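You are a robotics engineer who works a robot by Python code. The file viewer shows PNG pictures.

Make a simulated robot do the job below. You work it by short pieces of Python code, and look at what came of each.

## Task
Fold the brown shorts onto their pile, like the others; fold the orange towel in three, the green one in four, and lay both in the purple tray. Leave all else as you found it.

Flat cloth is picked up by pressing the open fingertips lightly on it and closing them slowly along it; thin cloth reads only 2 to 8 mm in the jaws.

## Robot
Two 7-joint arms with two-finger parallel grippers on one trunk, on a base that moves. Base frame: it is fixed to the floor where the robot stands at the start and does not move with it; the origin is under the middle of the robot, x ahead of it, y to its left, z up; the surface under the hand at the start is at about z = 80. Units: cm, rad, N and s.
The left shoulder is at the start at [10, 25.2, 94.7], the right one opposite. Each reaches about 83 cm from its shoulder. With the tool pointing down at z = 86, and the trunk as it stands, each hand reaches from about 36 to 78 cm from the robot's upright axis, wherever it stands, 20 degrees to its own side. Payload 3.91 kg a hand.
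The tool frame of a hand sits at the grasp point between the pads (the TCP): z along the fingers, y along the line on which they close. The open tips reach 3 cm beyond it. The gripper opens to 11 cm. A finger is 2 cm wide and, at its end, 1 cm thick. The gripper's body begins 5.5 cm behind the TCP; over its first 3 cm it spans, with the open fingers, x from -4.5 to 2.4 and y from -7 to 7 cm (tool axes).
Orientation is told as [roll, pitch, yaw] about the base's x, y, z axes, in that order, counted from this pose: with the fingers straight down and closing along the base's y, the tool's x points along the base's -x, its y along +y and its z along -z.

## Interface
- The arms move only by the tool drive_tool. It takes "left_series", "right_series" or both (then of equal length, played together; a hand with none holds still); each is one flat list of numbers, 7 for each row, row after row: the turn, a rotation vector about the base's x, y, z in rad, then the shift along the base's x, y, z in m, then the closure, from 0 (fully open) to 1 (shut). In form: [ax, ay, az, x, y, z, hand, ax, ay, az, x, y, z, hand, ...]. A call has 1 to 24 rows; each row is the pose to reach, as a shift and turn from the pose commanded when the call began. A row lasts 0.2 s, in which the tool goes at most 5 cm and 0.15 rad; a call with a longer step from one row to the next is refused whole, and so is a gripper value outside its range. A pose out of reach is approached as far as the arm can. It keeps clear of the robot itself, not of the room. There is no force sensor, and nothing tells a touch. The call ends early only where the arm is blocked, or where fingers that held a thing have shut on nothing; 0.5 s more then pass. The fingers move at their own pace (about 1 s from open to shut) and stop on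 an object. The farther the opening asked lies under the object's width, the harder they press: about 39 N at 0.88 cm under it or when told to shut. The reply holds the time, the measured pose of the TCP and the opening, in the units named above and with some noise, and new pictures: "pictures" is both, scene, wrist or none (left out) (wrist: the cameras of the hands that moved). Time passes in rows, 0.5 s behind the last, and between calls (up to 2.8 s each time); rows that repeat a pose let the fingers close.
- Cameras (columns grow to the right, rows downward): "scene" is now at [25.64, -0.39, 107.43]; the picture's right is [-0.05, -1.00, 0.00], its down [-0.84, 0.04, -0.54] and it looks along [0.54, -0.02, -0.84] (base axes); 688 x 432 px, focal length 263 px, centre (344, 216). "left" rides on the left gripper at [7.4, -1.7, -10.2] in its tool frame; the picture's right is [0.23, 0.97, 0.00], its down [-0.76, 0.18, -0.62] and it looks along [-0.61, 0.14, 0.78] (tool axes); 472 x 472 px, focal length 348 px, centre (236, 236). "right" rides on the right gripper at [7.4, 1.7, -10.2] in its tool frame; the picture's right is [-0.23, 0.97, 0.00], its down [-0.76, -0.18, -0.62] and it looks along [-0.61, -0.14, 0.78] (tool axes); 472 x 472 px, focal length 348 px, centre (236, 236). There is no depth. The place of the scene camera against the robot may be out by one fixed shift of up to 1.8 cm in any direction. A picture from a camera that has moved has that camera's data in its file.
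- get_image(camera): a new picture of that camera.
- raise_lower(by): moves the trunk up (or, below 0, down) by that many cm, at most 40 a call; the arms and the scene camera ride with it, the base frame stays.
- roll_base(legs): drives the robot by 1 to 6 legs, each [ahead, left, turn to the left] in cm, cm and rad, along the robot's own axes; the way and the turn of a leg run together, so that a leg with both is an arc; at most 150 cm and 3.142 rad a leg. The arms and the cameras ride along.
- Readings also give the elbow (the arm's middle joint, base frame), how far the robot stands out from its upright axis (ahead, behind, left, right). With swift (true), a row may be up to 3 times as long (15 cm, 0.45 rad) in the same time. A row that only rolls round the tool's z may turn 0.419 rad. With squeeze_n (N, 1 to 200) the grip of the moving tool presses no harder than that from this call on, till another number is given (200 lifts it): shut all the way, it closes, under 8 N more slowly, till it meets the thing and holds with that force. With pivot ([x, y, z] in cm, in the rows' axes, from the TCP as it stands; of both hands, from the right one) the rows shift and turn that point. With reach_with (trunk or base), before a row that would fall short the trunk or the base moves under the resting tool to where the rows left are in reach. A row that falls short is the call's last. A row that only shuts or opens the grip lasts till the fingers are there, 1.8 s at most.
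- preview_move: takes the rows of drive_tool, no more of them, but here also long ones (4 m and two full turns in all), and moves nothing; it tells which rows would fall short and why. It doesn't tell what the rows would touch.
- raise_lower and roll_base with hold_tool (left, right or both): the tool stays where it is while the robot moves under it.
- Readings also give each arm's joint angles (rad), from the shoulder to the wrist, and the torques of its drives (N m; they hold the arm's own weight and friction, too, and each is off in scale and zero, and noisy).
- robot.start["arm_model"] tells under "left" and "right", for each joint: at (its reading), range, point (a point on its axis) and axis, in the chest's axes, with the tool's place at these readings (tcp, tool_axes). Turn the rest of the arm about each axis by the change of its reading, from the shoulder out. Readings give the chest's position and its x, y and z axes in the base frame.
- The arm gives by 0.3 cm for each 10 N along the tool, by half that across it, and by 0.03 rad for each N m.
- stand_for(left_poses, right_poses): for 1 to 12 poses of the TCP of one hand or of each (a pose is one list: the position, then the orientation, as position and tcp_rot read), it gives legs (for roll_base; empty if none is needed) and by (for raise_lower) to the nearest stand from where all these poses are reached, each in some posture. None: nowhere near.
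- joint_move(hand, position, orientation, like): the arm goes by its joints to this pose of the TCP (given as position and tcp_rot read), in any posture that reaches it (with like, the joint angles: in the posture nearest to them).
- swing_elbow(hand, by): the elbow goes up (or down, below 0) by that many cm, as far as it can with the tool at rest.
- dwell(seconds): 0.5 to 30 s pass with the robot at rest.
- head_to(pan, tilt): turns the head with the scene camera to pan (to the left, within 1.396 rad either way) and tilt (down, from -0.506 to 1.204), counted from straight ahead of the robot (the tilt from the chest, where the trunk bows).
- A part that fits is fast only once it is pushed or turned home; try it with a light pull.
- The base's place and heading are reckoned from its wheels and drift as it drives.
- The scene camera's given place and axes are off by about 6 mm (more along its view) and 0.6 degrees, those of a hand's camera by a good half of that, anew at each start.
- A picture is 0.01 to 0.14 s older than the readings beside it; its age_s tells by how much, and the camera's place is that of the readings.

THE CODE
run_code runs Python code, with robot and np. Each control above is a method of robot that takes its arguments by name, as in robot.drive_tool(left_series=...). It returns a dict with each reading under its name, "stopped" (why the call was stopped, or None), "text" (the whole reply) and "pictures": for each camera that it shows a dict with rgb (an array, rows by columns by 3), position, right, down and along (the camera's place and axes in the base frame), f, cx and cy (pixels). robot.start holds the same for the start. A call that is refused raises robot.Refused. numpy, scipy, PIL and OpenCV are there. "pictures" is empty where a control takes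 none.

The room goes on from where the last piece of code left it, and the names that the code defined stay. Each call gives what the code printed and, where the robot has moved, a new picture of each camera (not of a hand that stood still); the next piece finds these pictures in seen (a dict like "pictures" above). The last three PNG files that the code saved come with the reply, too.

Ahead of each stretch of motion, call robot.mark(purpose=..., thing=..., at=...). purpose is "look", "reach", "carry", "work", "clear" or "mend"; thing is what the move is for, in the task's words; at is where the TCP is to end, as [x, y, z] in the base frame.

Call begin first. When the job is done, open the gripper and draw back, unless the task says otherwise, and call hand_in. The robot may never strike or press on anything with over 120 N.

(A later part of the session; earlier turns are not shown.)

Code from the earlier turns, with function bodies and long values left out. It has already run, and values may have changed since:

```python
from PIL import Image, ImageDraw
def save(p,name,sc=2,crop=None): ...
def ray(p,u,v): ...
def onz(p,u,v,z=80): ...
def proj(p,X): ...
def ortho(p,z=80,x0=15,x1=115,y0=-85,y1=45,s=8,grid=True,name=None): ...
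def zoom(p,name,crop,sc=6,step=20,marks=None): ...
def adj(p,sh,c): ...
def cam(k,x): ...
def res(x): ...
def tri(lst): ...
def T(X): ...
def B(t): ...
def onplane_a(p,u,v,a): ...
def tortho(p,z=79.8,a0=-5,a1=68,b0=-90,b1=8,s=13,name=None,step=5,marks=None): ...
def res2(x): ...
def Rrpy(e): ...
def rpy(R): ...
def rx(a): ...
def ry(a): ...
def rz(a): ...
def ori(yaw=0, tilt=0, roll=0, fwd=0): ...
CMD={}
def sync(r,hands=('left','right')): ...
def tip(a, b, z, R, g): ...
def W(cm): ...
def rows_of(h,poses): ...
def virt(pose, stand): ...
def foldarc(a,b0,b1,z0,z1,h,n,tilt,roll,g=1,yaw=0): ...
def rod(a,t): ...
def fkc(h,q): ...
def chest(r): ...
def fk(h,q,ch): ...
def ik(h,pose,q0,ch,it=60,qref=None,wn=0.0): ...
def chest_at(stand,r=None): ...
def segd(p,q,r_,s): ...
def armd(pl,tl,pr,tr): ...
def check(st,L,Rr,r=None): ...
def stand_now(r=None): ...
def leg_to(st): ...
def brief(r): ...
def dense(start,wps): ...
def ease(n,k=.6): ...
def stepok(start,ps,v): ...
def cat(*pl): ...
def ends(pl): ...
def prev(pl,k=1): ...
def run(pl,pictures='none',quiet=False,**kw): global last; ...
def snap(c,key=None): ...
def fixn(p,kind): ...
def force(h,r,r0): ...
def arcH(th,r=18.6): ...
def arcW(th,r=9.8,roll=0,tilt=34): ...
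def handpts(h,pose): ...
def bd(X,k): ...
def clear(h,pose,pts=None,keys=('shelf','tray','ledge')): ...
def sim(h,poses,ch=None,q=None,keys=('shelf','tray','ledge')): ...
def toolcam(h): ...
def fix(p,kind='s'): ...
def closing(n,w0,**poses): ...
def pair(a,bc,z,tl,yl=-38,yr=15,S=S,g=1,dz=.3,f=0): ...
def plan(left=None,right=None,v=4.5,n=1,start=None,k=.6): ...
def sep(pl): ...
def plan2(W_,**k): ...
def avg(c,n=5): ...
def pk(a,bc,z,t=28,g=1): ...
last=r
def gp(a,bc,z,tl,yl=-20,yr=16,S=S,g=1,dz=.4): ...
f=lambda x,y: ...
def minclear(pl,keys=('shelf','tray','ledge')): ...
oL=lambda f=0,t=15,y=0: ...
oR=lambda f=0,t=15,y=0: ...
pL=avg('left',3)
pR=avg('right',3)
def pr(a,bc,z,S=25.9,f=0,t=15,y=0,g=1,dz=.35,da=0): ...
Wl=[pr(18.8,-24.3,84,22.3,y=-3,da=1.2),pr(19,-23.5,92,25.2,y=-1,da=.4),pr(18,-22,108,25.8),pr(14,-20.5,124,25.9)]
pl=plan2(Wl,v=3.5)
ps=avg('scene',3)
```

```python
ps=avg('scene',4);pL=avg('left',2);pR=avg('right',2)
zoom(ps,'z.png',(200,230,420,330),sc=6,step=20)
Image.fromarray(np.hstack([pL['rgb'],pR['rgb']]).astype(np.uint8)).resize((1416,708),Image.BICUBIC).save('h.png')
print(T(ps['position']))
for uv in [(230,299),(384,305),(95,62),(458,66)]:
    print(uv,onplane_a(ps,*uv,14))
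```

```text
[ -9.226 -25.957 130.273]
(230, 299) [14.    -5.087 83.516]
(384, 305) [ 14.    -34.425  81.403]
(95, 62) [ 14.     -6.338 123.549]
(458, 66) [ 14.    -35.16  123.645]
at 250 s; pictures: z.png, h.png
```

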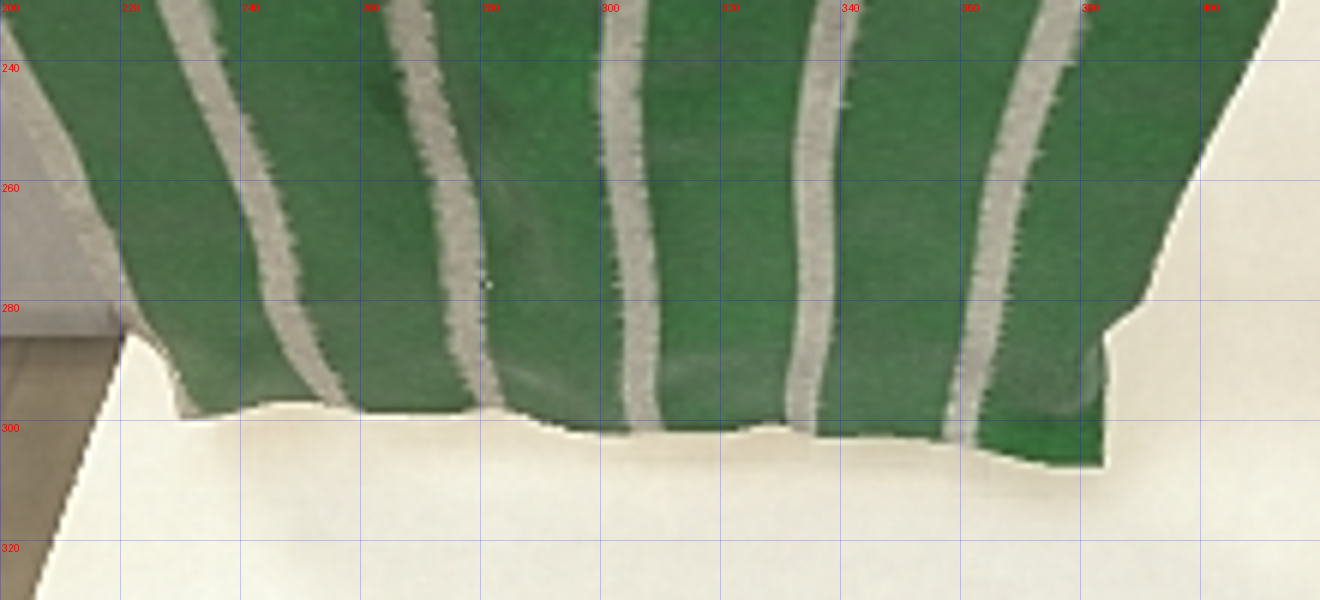

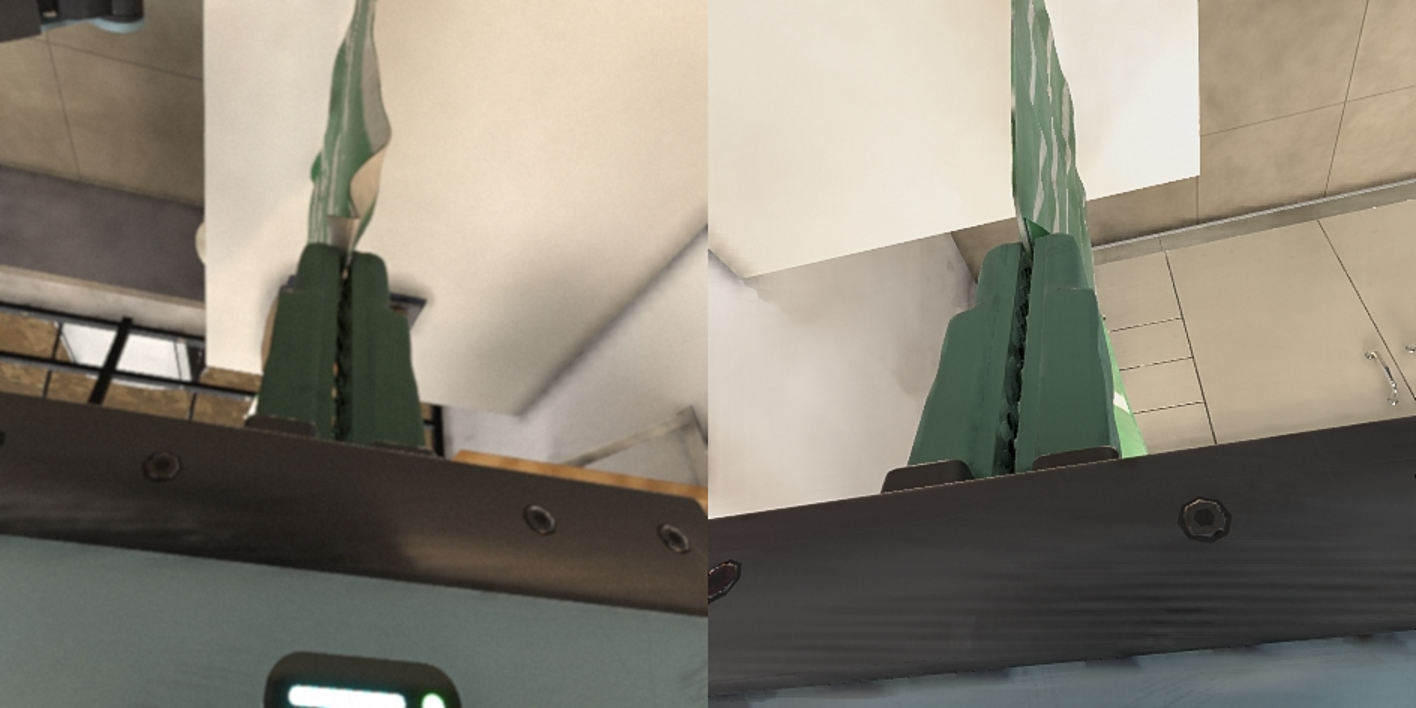

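```python
keys=('shelf','tray','ledge','pile')
for a,z,f,t in [(45,85.5,45,15),(48,85.5,45,15),(50,85.5,50,10),(50,85.5,50,5),(50,85.5,55,10),(50,85.5,40,0),(52,85,55,10)]:
    L_,R_=pr(a,-20.2,z,25.9,f,t)
    print(a,z,f,t);sim('left',[L_],keys=keys);sim('right',[R_],keys=keys)
```

```text
45 85.5 45 15
l tips [45.   -7.25 85.5 ] e0.0 elbow [  5.  15. 109.] {'shelf': 33.0, 'tray': 35.3, 'ledge': 103.0, 'pile': 42.9} 85.9
r tips [ 45.   -33.15  85.85] e0.0 elbow [  8. -59. 109.] {'shelf': 5.1, 'tray': 7.6, 'ledge': 43.9, 'pile': 8.2} 86.3
48 85.5 45 15
l tips [48.   -7.25 85.5 ] e0.0 elbow [  7.  12. 108.] {'shelf': 33.0, 'tray': 35.3, 'ledge': 103.4, 'pile': 43.0} 85.9
r tips [ 48.   -33.15  85.85] e0.0 elbow [  9. -56. 109.] {'shelf': 4.1, 'tray': 6.6, 'ledge': 46.6, 'pile': 9.1} 86.3
50 85.5 50 10
l tips [50.   -7.25 85.5 ] e0.0 elbow [  7.  11. 108.] {'shelf': 32.0, 'tray': 34.3, 'ledge': 103.3, 'pile': 42.4} 85.3
r tips [ 50.   -33.15  85.85] e0.0 elbow [  9. -54. 108.] {'shelf': 4.9, 'tray': 7.2, 'ledge': 48.9, 'pile': 9.9} 85.6
50 85.5 50 5
l tips [50.   -7.25 85.5 ] e0.0 elbow [  8.  10. 108.] {'shelf': 30.8, 'tray': 33.1, 'ledge': 101.7, 'pile': 41.7} 85.4
r tips [ 50.   -33.15  85.85] e0.0 elbow [  9. -52. 109.] {'shelf': 4.7, 'tray': 7.1, 'ledge': 50.5, 'pile': 11.0} 85.8
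50 85.5 55 10
l tips [50.   -7.25 85.5 ] e0.0 elbow [  7.  11. 107.] {'shelf': 32.2, 'tray': 34.5, 'ledge': 103.2, 'pile': 42.4} 84.3
r tips [ 50.   -33.15  85.85] e0.0 elbow [  9. -55. 108.] {'shelf': 6.4, 'tray': 8.8, 'ledge': 47.9, 'pile': 9.0} 84.7
50 85.5 40 0
l tips [50.   -7.25 85.5 ] e0.0 elbow [  9.   6. 110.] {'shelf': 28.2, 'tray': 30.4, 'ledge': 100.7, 'pile': 40.9} 87.5
r tips [ 50.   -33.15  85.85] e0.0 elbow [  9. -47. 109.] {'shelf': 2.3, 'tray': 5.0, 'ledge': 54.0, 'pile': 13.2} 87.9
52 85 55 10
l tips [52.   -7.25 85.  ] e0.0 elbow [  7.   9. 107.] {'shelf': 32.4, 'tray': 34.8, 'ledge': 103.4, 'pile': 42.7} 83.8
r tips [ 52.   -33.15  85.35] e0.0 elbow [  9. -52. 107.] {'shelf': 6.4, 'tray': 8.8, 'ledge': 50.6, 'pile': 9.6} 84.2
at 250 s; pictures: none, as the robot has not moved
```

```python
bc=-20.2
Wl=[pr(15.2,-20.4,120.8,26,3),pr(21,bc,116,26.1,14,13),pr(28.3,bc,110,26.2,30,11),pr(38.3,bc,100.5,26.2,48,10),pr(46.3,bc,91.5,26.2,52,10),pr(51,bc,86,26.2,52,10)]
pl=plan2(Wl,v=3.2)
q=prev(pl);minclear(pl,keys)
sim('right',pl['right'][::2],keys=keys);
```

```text
preview 22 rows: every row is in reach
clearance {'left': 28.8, 'right': 0.2}
r tips [ 14.314 -33.438 123.178] e0.0 elbow [  2. -64. 131.] {'shelf': 17.1, 'tray': 16.8, 'ledge': 48.2, 'pile': 36.7} 130.6
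r tips [ 15.854 -33.387 120.293] e0.0 elbow [  2. -65. 130.] {'shelf': 14.6, 'tray': 14.4, 'ledge': 46.9, 'pile': 36.1} 127.3
r tips [ 19.667 -33.274 117.352] e0.0 elbow [  3. -65. 128.] {'shelf': 10.4, 'tray': 11.1, 'ledge': 46.2, 'pile': 35.4} 123.5
r tips [ 24.01  -33.248 113.905] e0.0 elbow [  3. -65. 127.] {'shelf': 6.4, 'tray': 7.5, 'ledge': 45.2, 'pile': 32.3} 118.8
r tips [ 28.6   -33.3   110.082] e0.0 elbow [  4. -65. 125.] {'shelf': 4.3, 'tray': 4.1, 'ledge': 44.1, 'pile': 29.0} 113.3
r tips [ 33.184 -33.295 105.823] e0.0 elbow [  5. -65. 123.] {'shelf': 1.6, 'tray': 2.8, 'ledge': 43.2, 'pile': 25.6} 107.6
r tips [ 37.656 -33.298 101.483] e0.0 elbow [  6. -64. 120.] {'shelf': 0.2, 'tray': 2.2, 'ledge': 42.8, 'pile': 21.1} 101.8
r tips [ 41.639 -33.297  97.14 ] e0.0 elbow [  7. -62. 117.] {'shelf': 0.6, 'tray': 3.5, 'ledge': 43.3, 'pile': 16.7} 97.0
r tips [ 45.156 -33.3    93.145] e0.0 elbow [  8. -60. 114.] {'shelf': 1.6, 'tray': 4.4, 'ledge': 44.5, 'pile': 13.1} 92.6
r tips [ 48.086 -33.3    89.763] e0.0 elbow [  9. -57. 111.] {'shelf': 2.7, 'tray': 5.3, 'ledge': 46.5, 'pile': 11.2} 89.1
r tips [ 50.253 -33.3    87.225] e0.0 elbow [  9. -54. 110.] {'shelf': 4.0, 'tray': 6.5, 'ledge': 48.8, 'pile': 10.4} 86.6
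at 250 s; pictures: scene
```

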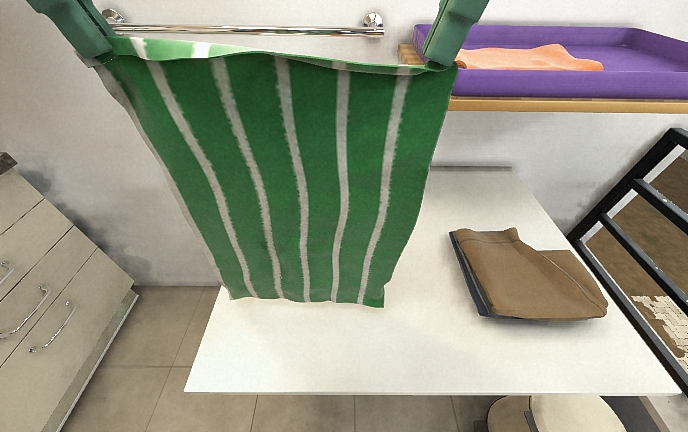

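```python
def lay(bc,fs,t,aa=(15.2,20.7,27.8,37.5,45.8,51)):
    zs=(120.8,116,110,100.5,91.5,86);bs=[-20.3,bc]+[bc]*4;ts=[15,(15+t)/2]+[t]*4
    return plan2([pr(a,b,z,26.2,f,tt) for a,b,z,f,tt in zip(aa,bs,zs,fs,ts)],v=3.2)
for bc,fs,t in [(-19.8,(4,20,42,62,60,52),10),(-19.8,(4,20,42,62,60,52),3),(-19.8,(4,20,42,62,60,52),15),(-19.8,(4,22,46,68,64,55),8)]:
    pl=lay(bc,fs,t);print(bc,fs,t,len(pl['left']));minclear(pl,keys)
```

```text
-19.8 (4, 20, 42, 62, 60, 52) 10 25
clearance {'left': 29.1, 'right': 1.6}
-19.8 (4, 20, 42, 62, 60, 52) 3 26
clearance {'left': 28.0, 'right': 2.9}
-19.8 (4, 20, 42, 62, 60, 52) 15 25
clearance {'left': 30.0, 'right': 0.6}
-19.8 (4, 22, 46, 68, 64, 55) 8 27
clearance {'left': 28.8, 'right': 2.2}
at 250 s; pictures: none, as the robot has not moved
```

```python
pl=lay(-19.8,(4,20,42,62,60,52),4)
q=prev(pl);m=minclear(pl,keys)
assert 'every' in q['text'] and m>2
robot.mark(purpose='work',thing='green towel',at=pl['left'][-1][0].tolist())
r=run(pl)
ps=avg('scene',3)
tortho(ps,80.2,0,63,-50,5,s=14,name='o.png');
```

```text
preview 26 rows: every row is in reach
clearance {'left': 28.2, 'right': 2.7}
t 256.4 stopped None stand [-30.112 -25.236   0.005]
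  left tips [51.061 -6.727 85.968] err [ 0.061 -0.018 -0.032] w 0.23 elbow [  8.15    8.626 109.89 ] q [1.927, 0.339, -1.909, 0.946, 0.857, -0.532, -0.403]
  right tips [ 51.029 -32.982  86.256] err [ 0.031 -0.094 -0.092] w 0.17 elbow [  9.306 -50.576 109.71 ] q [1.93, 0.096, -1.957, 0.792, 0.894, -0.593, -0.328]
  >> left joints allow a turn about the tool's z of: [2.967, -4.887]
  >> right joints allow a turn about the tool's z of: [4.363, -2.793]
at 257 s; pictures: scene, right, left, o.png
```

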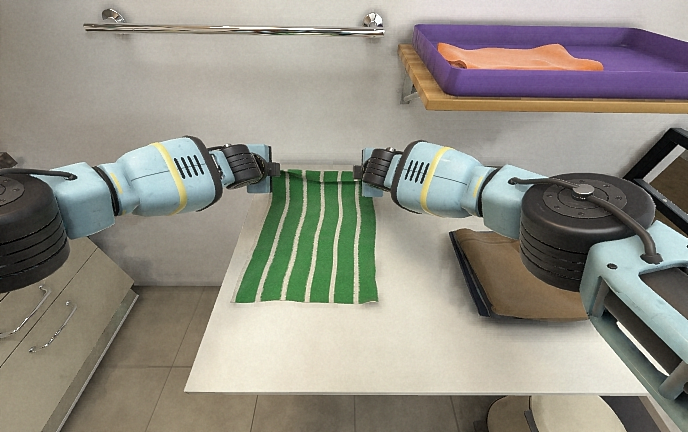

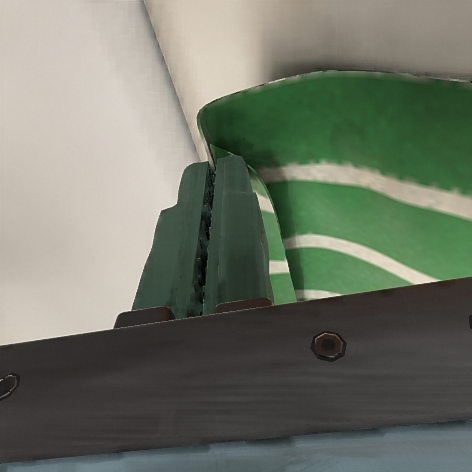

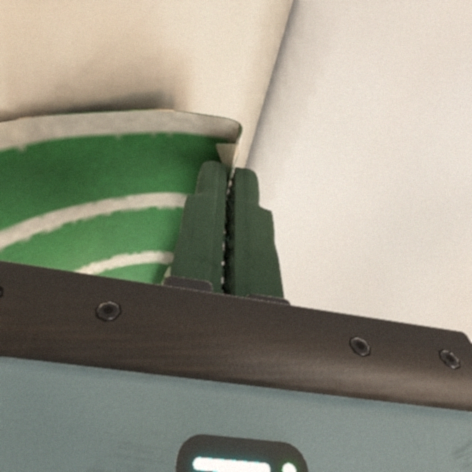

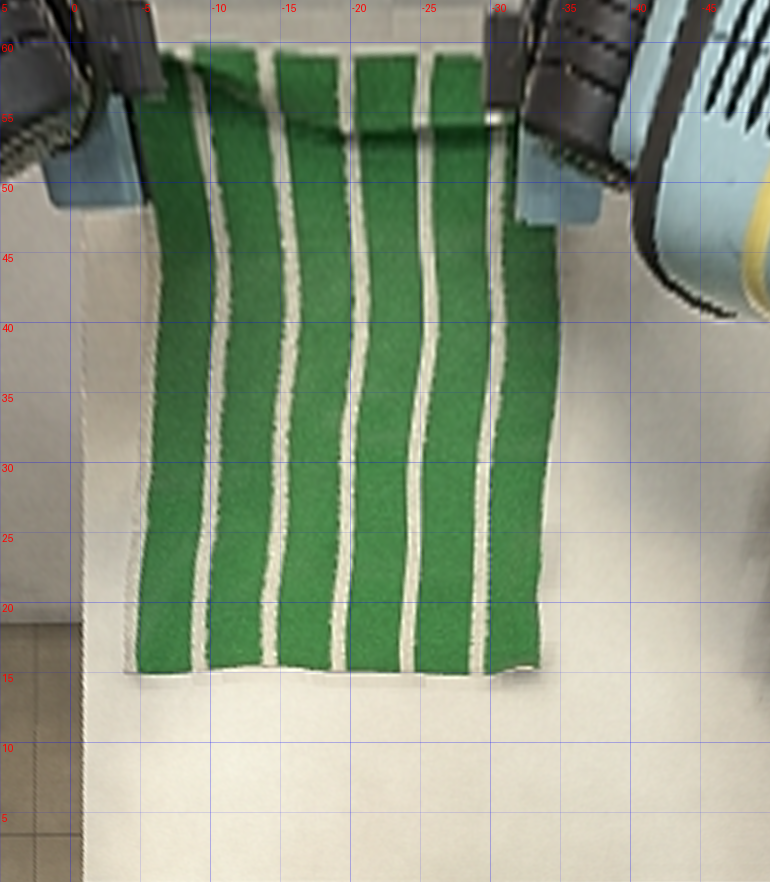

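```python
pl=plan2([pr(45,-19.7,86.6,26.2,50,5),pr(37,-19.5,86.5,26.2,45,6),pr(29,-19.2,85.6,26.2,39,7),pr(21.5,-19.0,83.8,26.2,33,8)],v=2.8)
q=prev(pl);m=minclear(pl,keys)
assert 'every' in q['text'] and m>2
robot.mark(purpose='work',thing='green towel',at=pl['left'][-1][0].tolist())
r=run(pl)
ps=avg('scene',4)
tortho(ps,80.4,5,50,-42,3,s=20,name='o.png');
```

```text
preview 14 rows: every row is in reach
clearance {'left': 30.9, 'right': 4.2}
t 259.9 stopped None stand [-30.112 -25.236   0.005]
  left tips [21.491 -5.92  83.756] err [-0.006 -0.022 -0.042] w 0.23 elbow [ -0.799  24.261 112.6  ] q [2.009, 0.887, -1.958, 2.15, 0.724, -1.014, -0.038]
  right tips [ 21.537 -32.148  84.146] err [ 0.04  -0.044 -0.002] w 0.17 elbow [  6.697 -63.801 113.59 ] q [2.049, 0.503, -1.972, 2.044, 0.766, -1.136, 0.208]
  >> left joints allow a turn about the tool's z of: [3.316, -4.538]
  >> right joints allow a turn about the tool's z of: [4.189, -3.84]
at 260 s; pictures: scene, right, left, o.png
```

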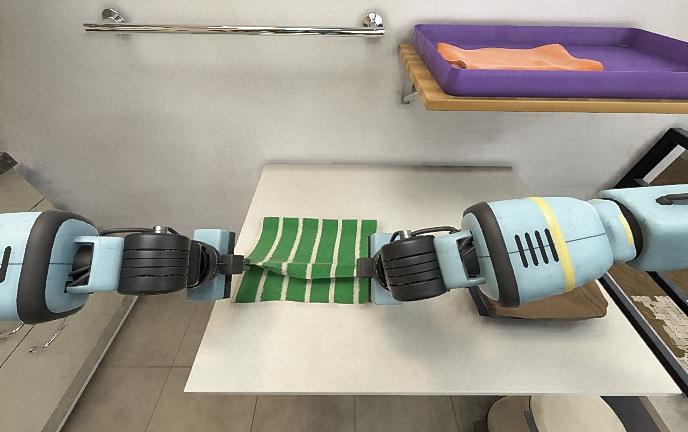

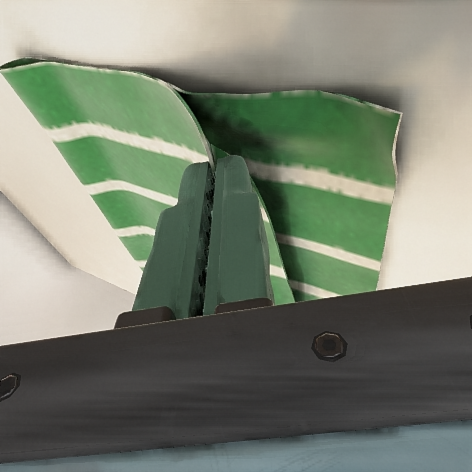

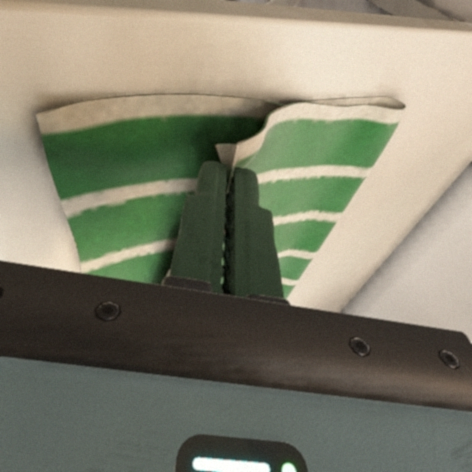

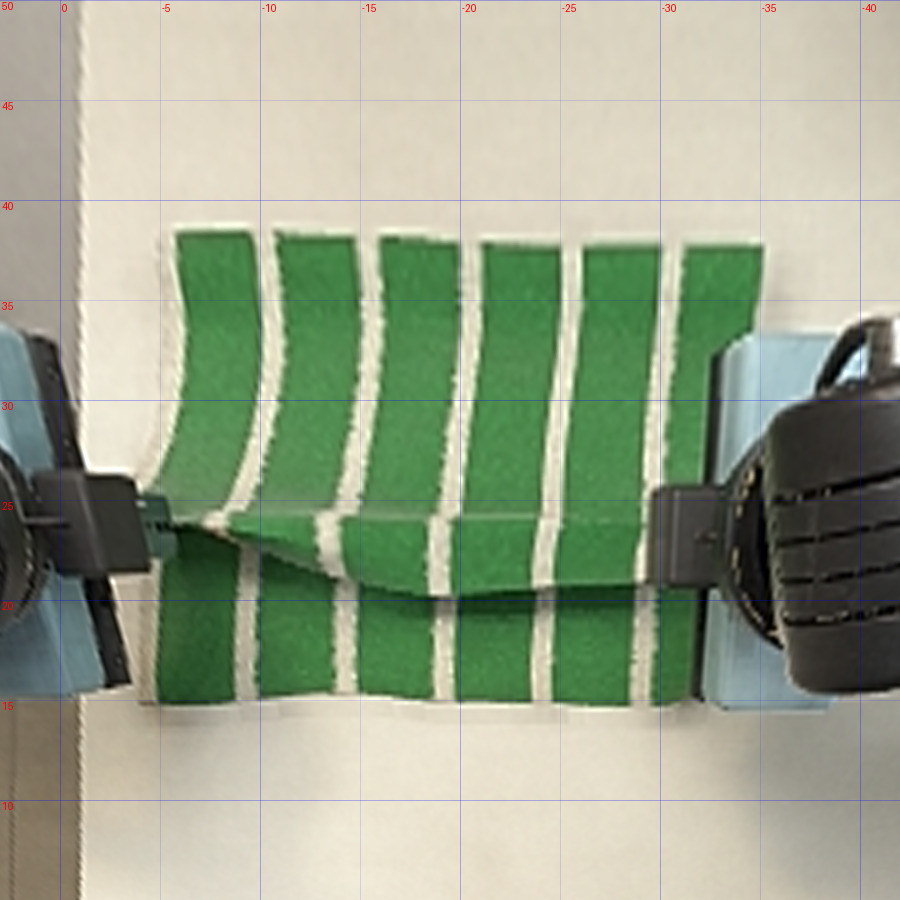

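```python
pl=plan2([pr(17.6,-18.95,83.4,26.2,29,8,da=-.4),pr(16.8,-18.9,82.5,26.2,26,8,da=-.5),pr(16.9,-18.9,81.5,26.2,24,8,da=-.5)],v=1.6)
q=prev(pl);m=minclear(pl,keys)
assert 'every' in q['text'] and m>2
robot.mark(purpose='work',thing='green towel',at=pl['left'][-1][0].tolist())
r=run(pl)
ps=avg('scene',4)
tortho(ps,80.4,5,50,-42,3,s=20,name='o.png');
```

```text
preview 6 rows: every row is in reach
clearance {'left': 35.1, 'right': 10.2}
t 261.5 stopped None stand [-30.112 -25.236   0.005]
  left tips [16.703 -5.844 81.437] err [ 0.055 -0.035 -0.064] w 0.23 elbow [ -1.199  24.672 112.41 ] q [2.007, 0.902, -1.991, 2.203, 0.852, -1.028, -0.059]
  right tips [ 17.156 -31.986  81.866] err [0.008 0.01  0.016] w 0.17 elbow [  6.699 -63.769 113.   ] q [2.032, 0.503, -1.979, 2.08, 0.894, -1.129, 0.202]
  >> left joints allow a turn about the tool's z of: [3.316, -4.538]
  >> right joints allow a turn about the tool's z of: [4.189, -3.665]
at 262 s; pictures: scene, right, left, o.png
```

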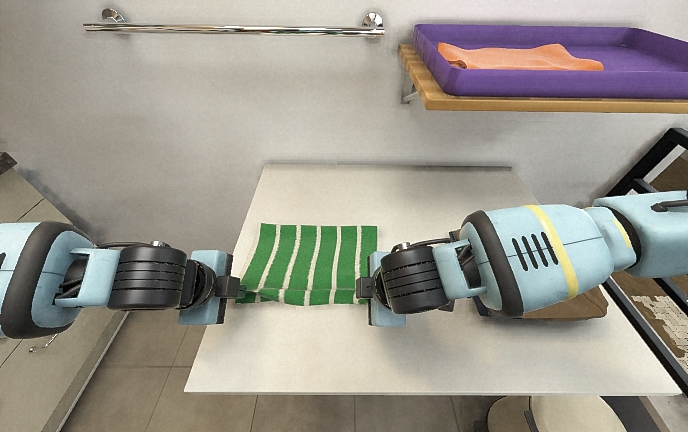

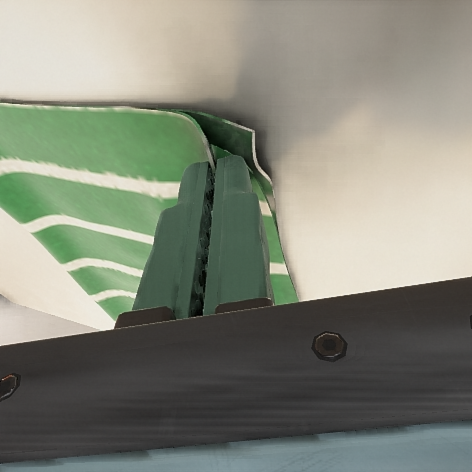

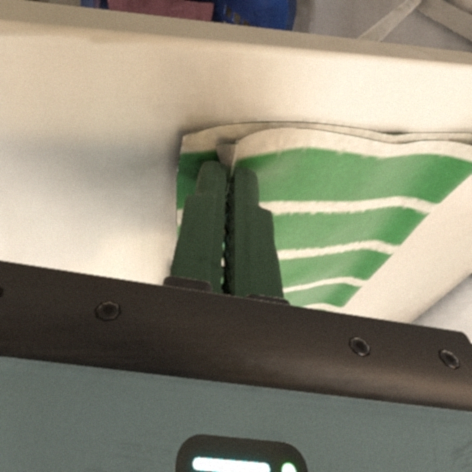

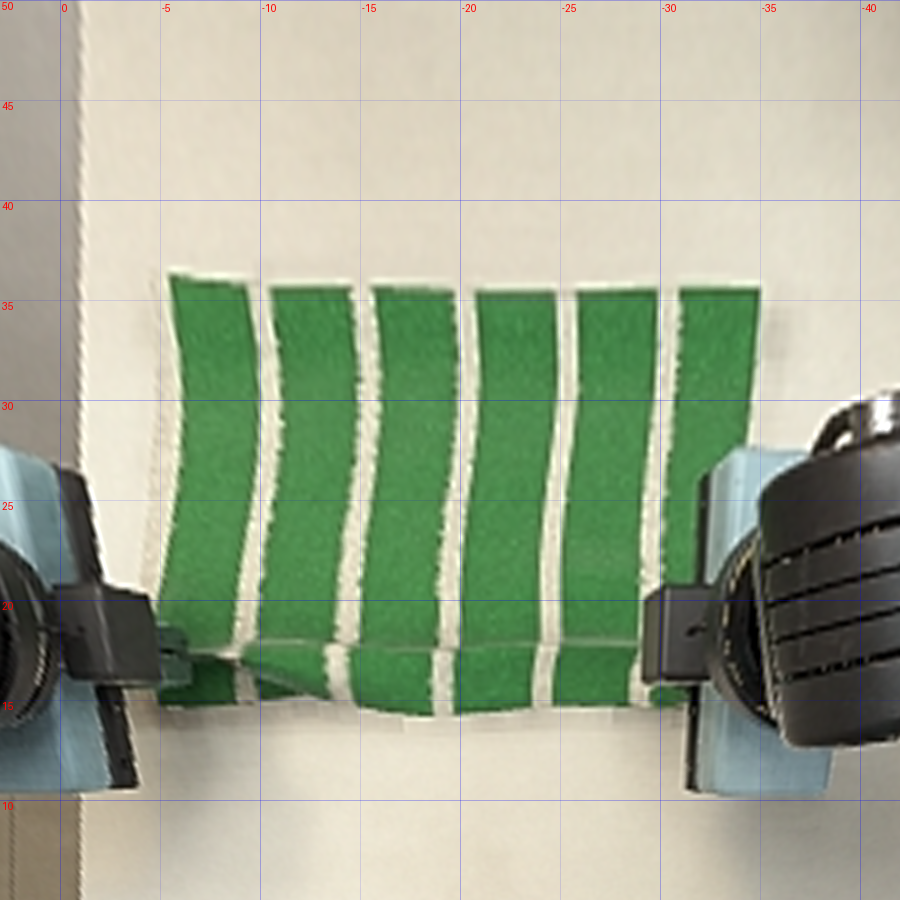

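```python
ps=avg('scene',8);pL=avg('left',4)
zoom(ps,'z.png',(220,270,330,320),sc=12,step=200)
zoom(pL,'h.png',(140,90,340,320),sc=4,step=500)
```

```text
at 262 s; pictures: z.png, h.png
```

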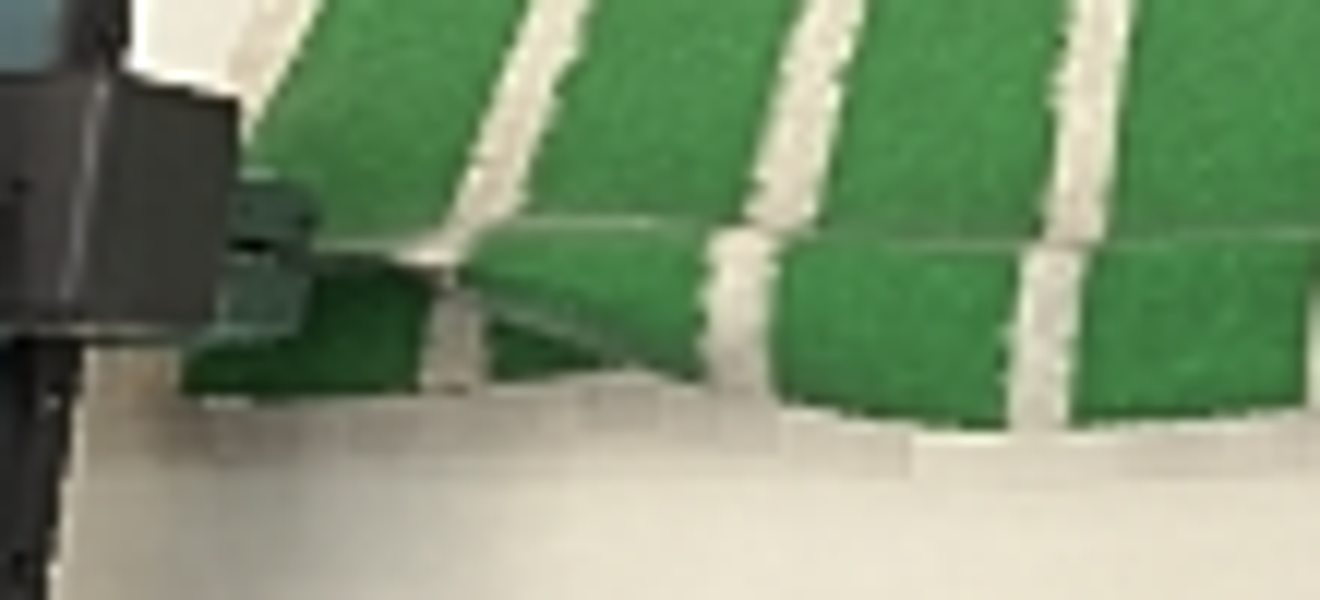

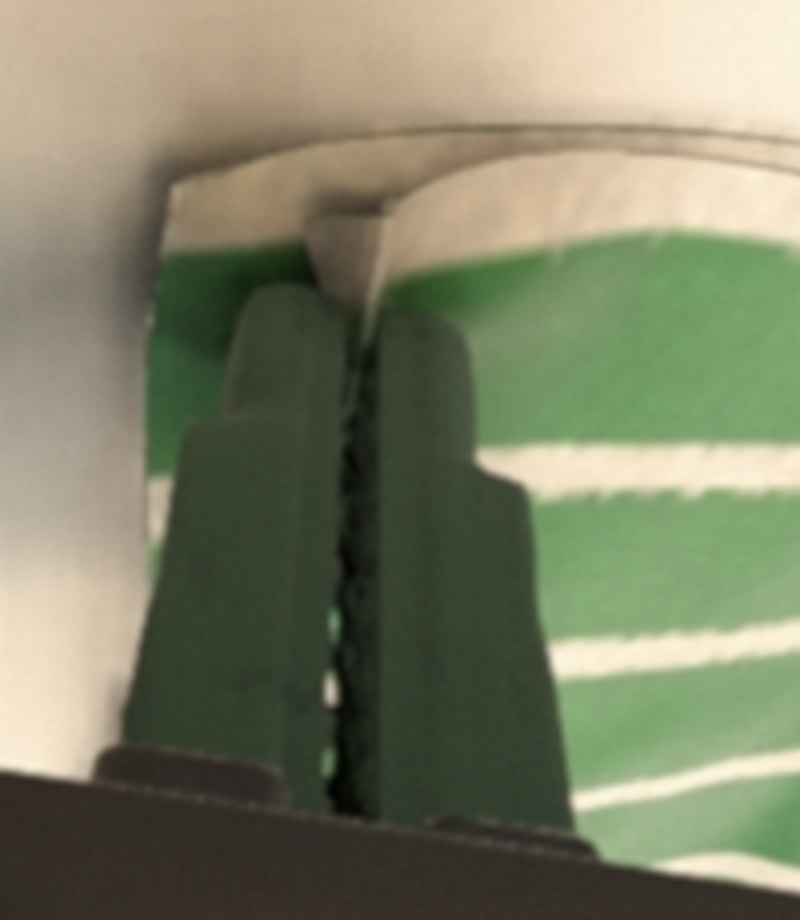

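```python
p1=plan2([pr(17.2,-18.9,81.7,26.2,22,8,g=W(2.6),da=-.5)],v=1,n=4)
p2=plan2([pr(17.4,-18.9,84,26.4,18,8,g=W(3),da=-.5),pr(17.8,-18.9,87,26.6,12,8,g=W(3.6),da=-.5)],v=2,start=ends(p1))
pl=cat(p1,p2)
q=prev(pl);assert 'every' in q['text']
robot.mark(purpose='clear',thing='green towel',at=pl['left'][-1][0].tolist())
try: r=run(pl)
except RuntimeError as e: print(e)
ps=avg('scene',4)
tortho(ps,80.4,5,50,-42,3,s=20,name='o.png');
```

```text
preview 8 rows: every row is in reach
t 263.7 stopped None stand [-30.112 -25.236   0.005]
  left tips [17.523 -5.53  86.964] err [-0.026  0.067 -0.036] w 3.42 elbow [ -0.578  23.896 116.7  ] q [2.173, 0.873, -1.943, 2.084, 1.365, -1.096, -0.328]
  right tips [ 18.098 -32.215  87.379] err [ 0.063 -0.     0.034] w 3.68 elbow [  6.454 -64.052 116.91 ] q [2.142, 0.513, -1.88, 1.955, 1.372, -1.141, -0.089]
  >> left joints allow a turn about the tool's z of: [2.618, -3.316]
  >> right joints allow a turn about the tool's z of: [3.142, -2.967]
at 264 s; pictures: scene, right, left, o.png
```

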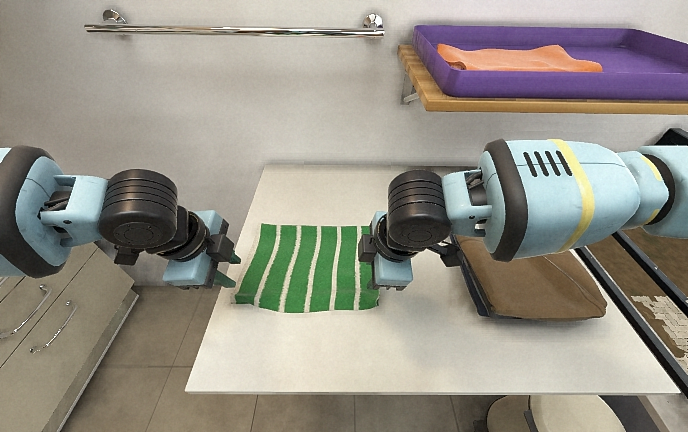

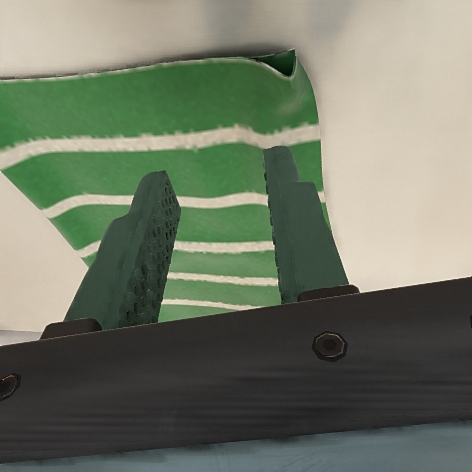

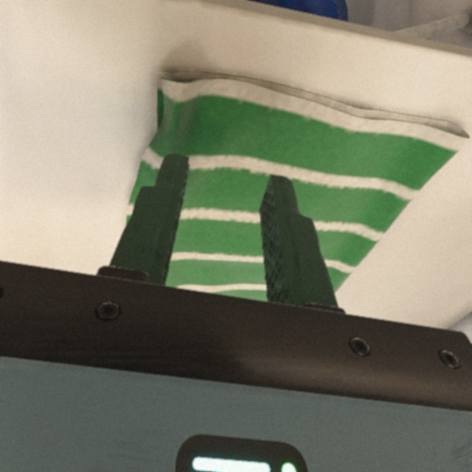

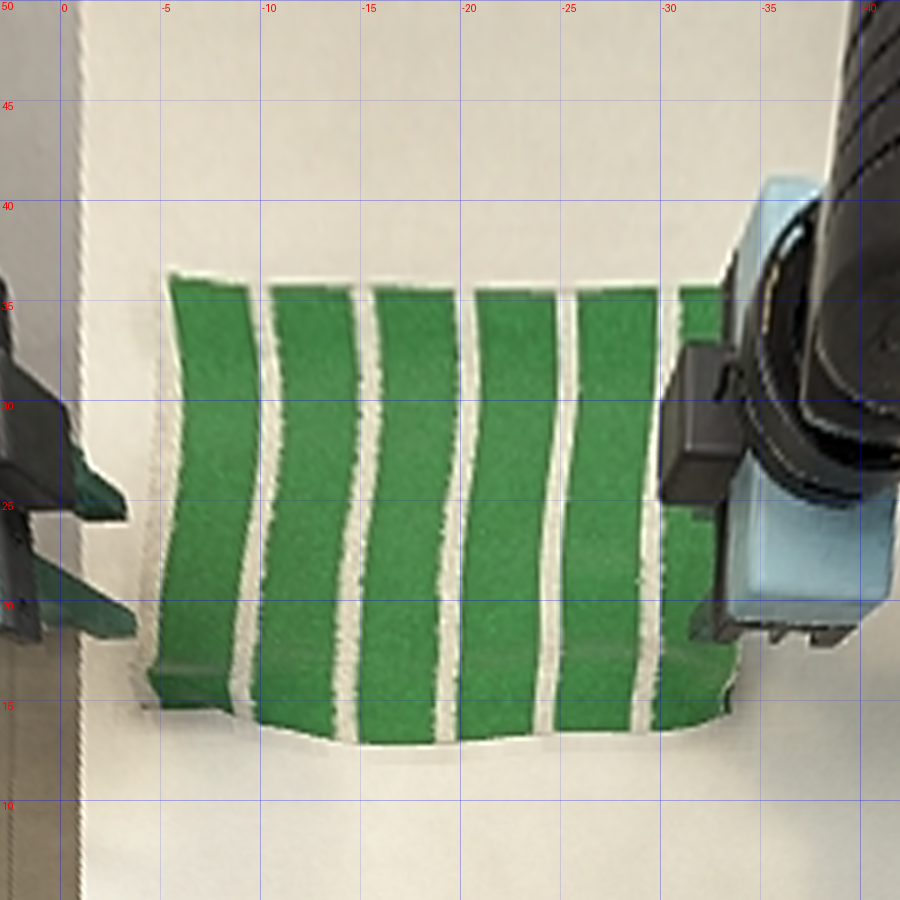

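```python
RLf=ori(-183,-10);RRn=ori(-3,18)
aL,bL,aR,bR=32.4,-19.9,18.2,-19.0
pl=plan(left=[tip(24,-8.5,89,ori(-125,0),W(4.6)),tip(30.5,-16,87.5,ori(-165,-8),W(5.8)),tip(aL,bL,83,RLf,W(6.4))],
        right=[tip(16.5,-29,89,ori(60,12),W(4.6)),tip(16.5,-22.5,87.5,ori(18,17),W(5.8)),tip(aR-.5,bR,83.4,RRn,W(6.4))],v=4)
q=prev(pl);m=minclear(pl,keys);print(sep(pl))
pd=plan(left=[tip(aL,bL,80.1,RLf,W(6.4))],right=[tip(aR,bR,80.55,RRn,W(6.4))],v=1.2,start=ends(pl))
q=prev(cat(pl,pd))
```

```text
preview 16 rows: every row is in reach
clearance {'left': 15.8, 'right': 11.8}
[26.3, 25.8, 25.2, 24.4, 23.4, 22.3, 21.0, 19.5, 18.0, 16.7, 15.8, 15.3, 15.0, 14.8, 14.7, 14.7]
preview 20 rows: every row is in reach
at 264 s; pictures: scene
```

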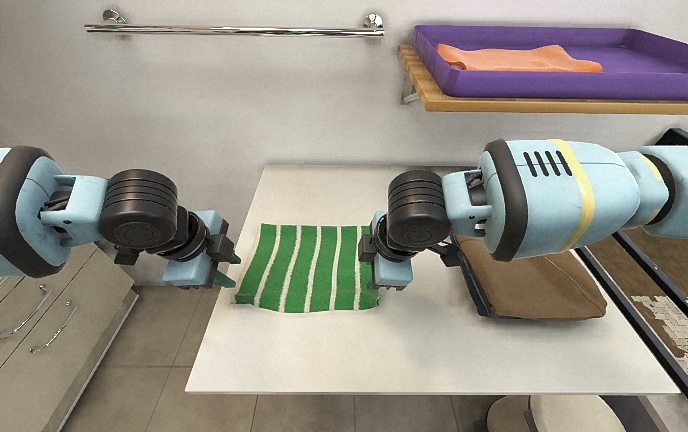

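```python
aL,bL,aR,bR=32.6,-19.8,18.5,-19.0
pl=plan(left=[tip(24,-8.5,89,ori(-125,0),W(4.6)),tip(30.5,-16,87.5,ori(-165,-8),W(5.8)),tip(aL,bL,83,RLf,W(6.4))],
        right=[tip(16.5,-29,89,ori(60,12),W(4.6)),tip(16.5,-22.5,87.5,ori(18,17),W(5.8)),tip(aR-.4,bR,83.4,RRn,W(6.4))],v=4)
pd=plan(left=[tip(aL,bL,80.1,RLf,W(6.4))],right=[tip(aR,bR,80.5,RRn,W(6.4))],v=1.2,start=ends(pl))
pl=cat(pl,pd);q=prev(pl);assert 'every' in q['text']
robot.mark(purpose='reach',thing='green towel',at=pl['left'][-1][0].tolist())
r=run(pl)
pL=avg('left',3);pR=avg('right',3)
Image.fromarray(np.hstack([pL['rgb'],pR['rgb']]).astype(np.uint8)).resize((1416,708),Image.BICUBIC).save('h.png')
```

```text
preview 20 rows: every row is in reach
t 268.2 stopped None stand [-30.112 -25.236   0.005]
  left tips [ 32.595 -19.775  80.366] err [-0.01   0.013  0.266] w 6.23 elbow [  9.325   2.223 111.61 ] q [1.983, 0.145, -1.909, 1.105, 1.536, -1.138, -2.187]
  right tips [ 18.411 -19.013  80.891] err [-0.102 -0.003  0.387] w 6.38 elbow [  9.398 -47.851 111.09 ] q [1.967, 0.017, -1.876, 1.592, 1.168, -1.309, 1.738]
  >> left joints allow a turn about the tool's z of: [0.698, -5.236]
  >> right joints allow a turn about the tool's z of: [2.094, -4.712]
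at 268 s; pictures: scene, right, left, h.png
```

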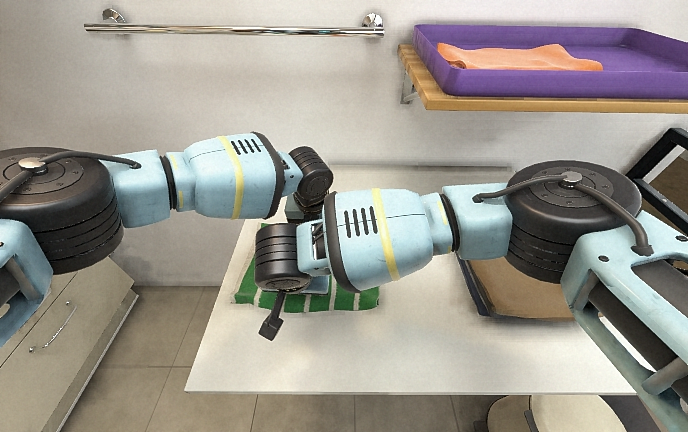

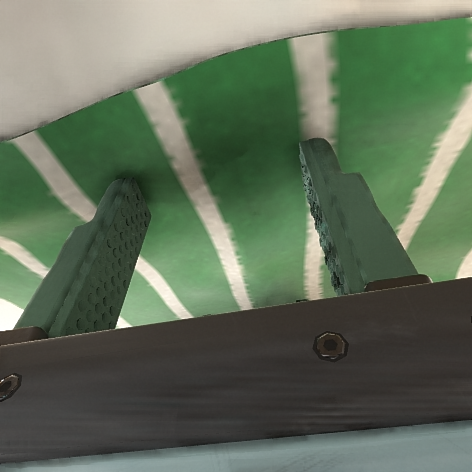

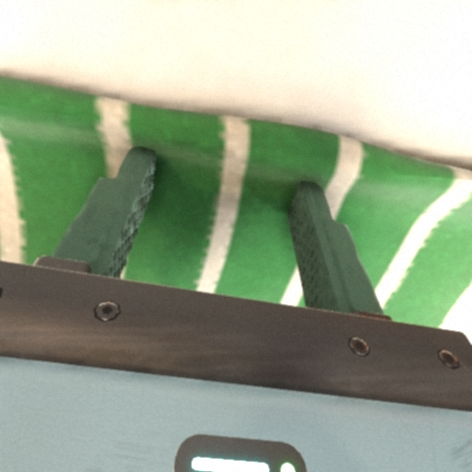

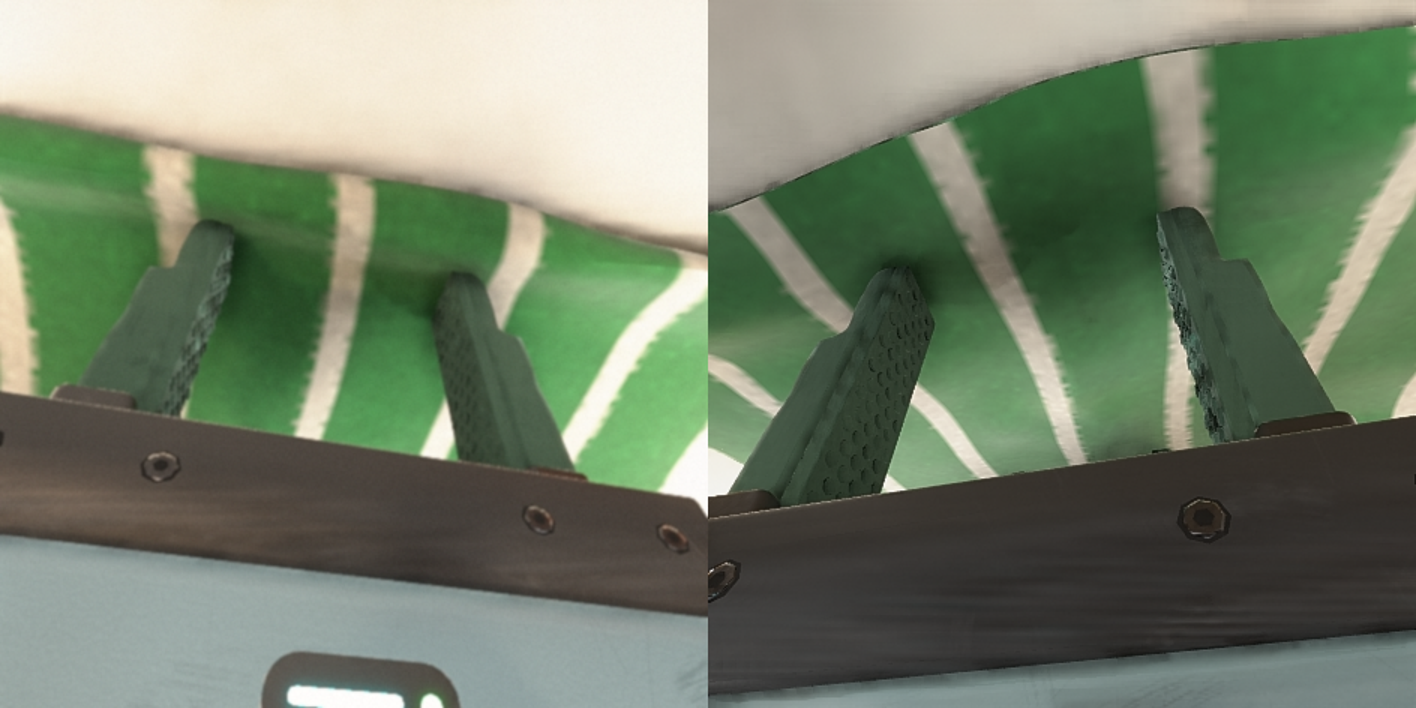

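```python
c=T(CMD['right'][0]+3*CMD['right'][1][:,2])
imR=tortho(pR,80.5,10,26,-29,-9,s=36,step=1,marks=[(18.4,-19+3.7),(18.4,-19-3.7),(18.4,-19)])
imL=tortho(pL,80.4,24,40,-30,-10,s=36,step=1,marks=[(32.6,-19.8+3.6),(32.6,-19.8-3.6),(32.6,-19.8)])
Image.fromarray(np.hstack([np.array(imL),np.array(imR)])).save('o.png')
```

```text
at 268 s; pictures: o.png
```

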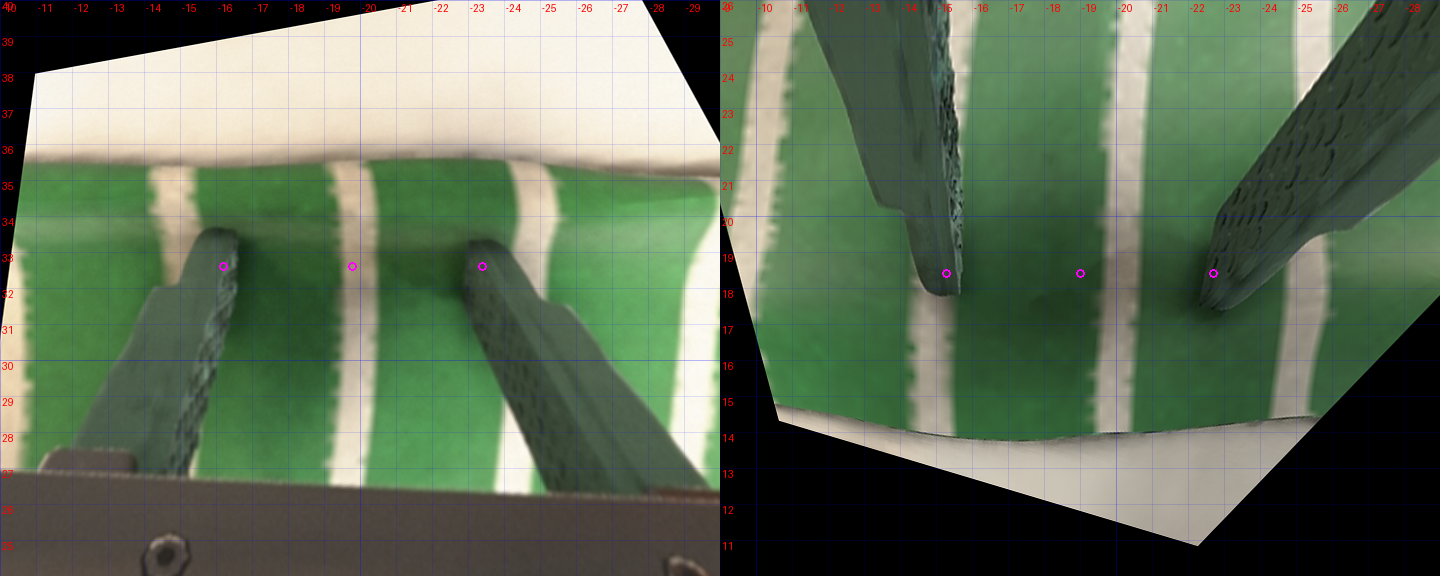

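```python
for h in ('left','right'):
    R=Rrpy(last[h+'_tcp_rot']);print(h,'y axis z comp',R[2,1])
robot.mark(purpose='reach',thing='green towel',at=CMD['left'][0].tolist())
pl=closing(12,6.4,left=CMD['left'],right=CMD['right'])
pl={h:v+[v[-1]] for h,v in pl.items()}
try: r=run(pl)
except RuntimeError as e: print(e)
pL=avg('left',3);pR=avg('right',3)
Image.fromarray(np.hstack([pL['rgb'],pR['rgb']]).astype(np.uint8)).resize((1416,708),Image.BICUBIC).save('h.png')
```

```text
left y axis z comp -0.002953651384817662
right y axis z comp -0.0037981879113718406
t 273.5 stopped stopped in row 11 (left hand): the held thing left the tool; the commanded pose is now the measured one stand [-30.112 -25.236   0.005]
  left tips [ 32.545 -19.875  80.425] err [-0.05  -0.07   0.326] w 0.46 elbow [  9.401   2.326 111.59 ] q [1.983, 0.148, -1.904, 1.11, 1.536, -1.14, -2.19]
  right tips [ 18.593 -18.895  81.021] err [0.079 0.097 0.517] w 0.84 elbow [  9.434 -47.945 111.11 ] q [1.965, 0.019, -1.869, 1.59, 1.166, -1.309, 1.733]
  >> left joints allow a turn about the tool's z of: [0.698, -5.236]
  >> right joints allow a turn about the tool's z of: [2.094, -4.712]
  >> stopped in row 11 (left hand): the held thing left the tool; the commanded pose is now the measured one
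short: stopped in row 11 (left hand): the held thing left the tool; the commanded pose is now the measured one
at 274 s; pictures: scene, right, left, h.png
```

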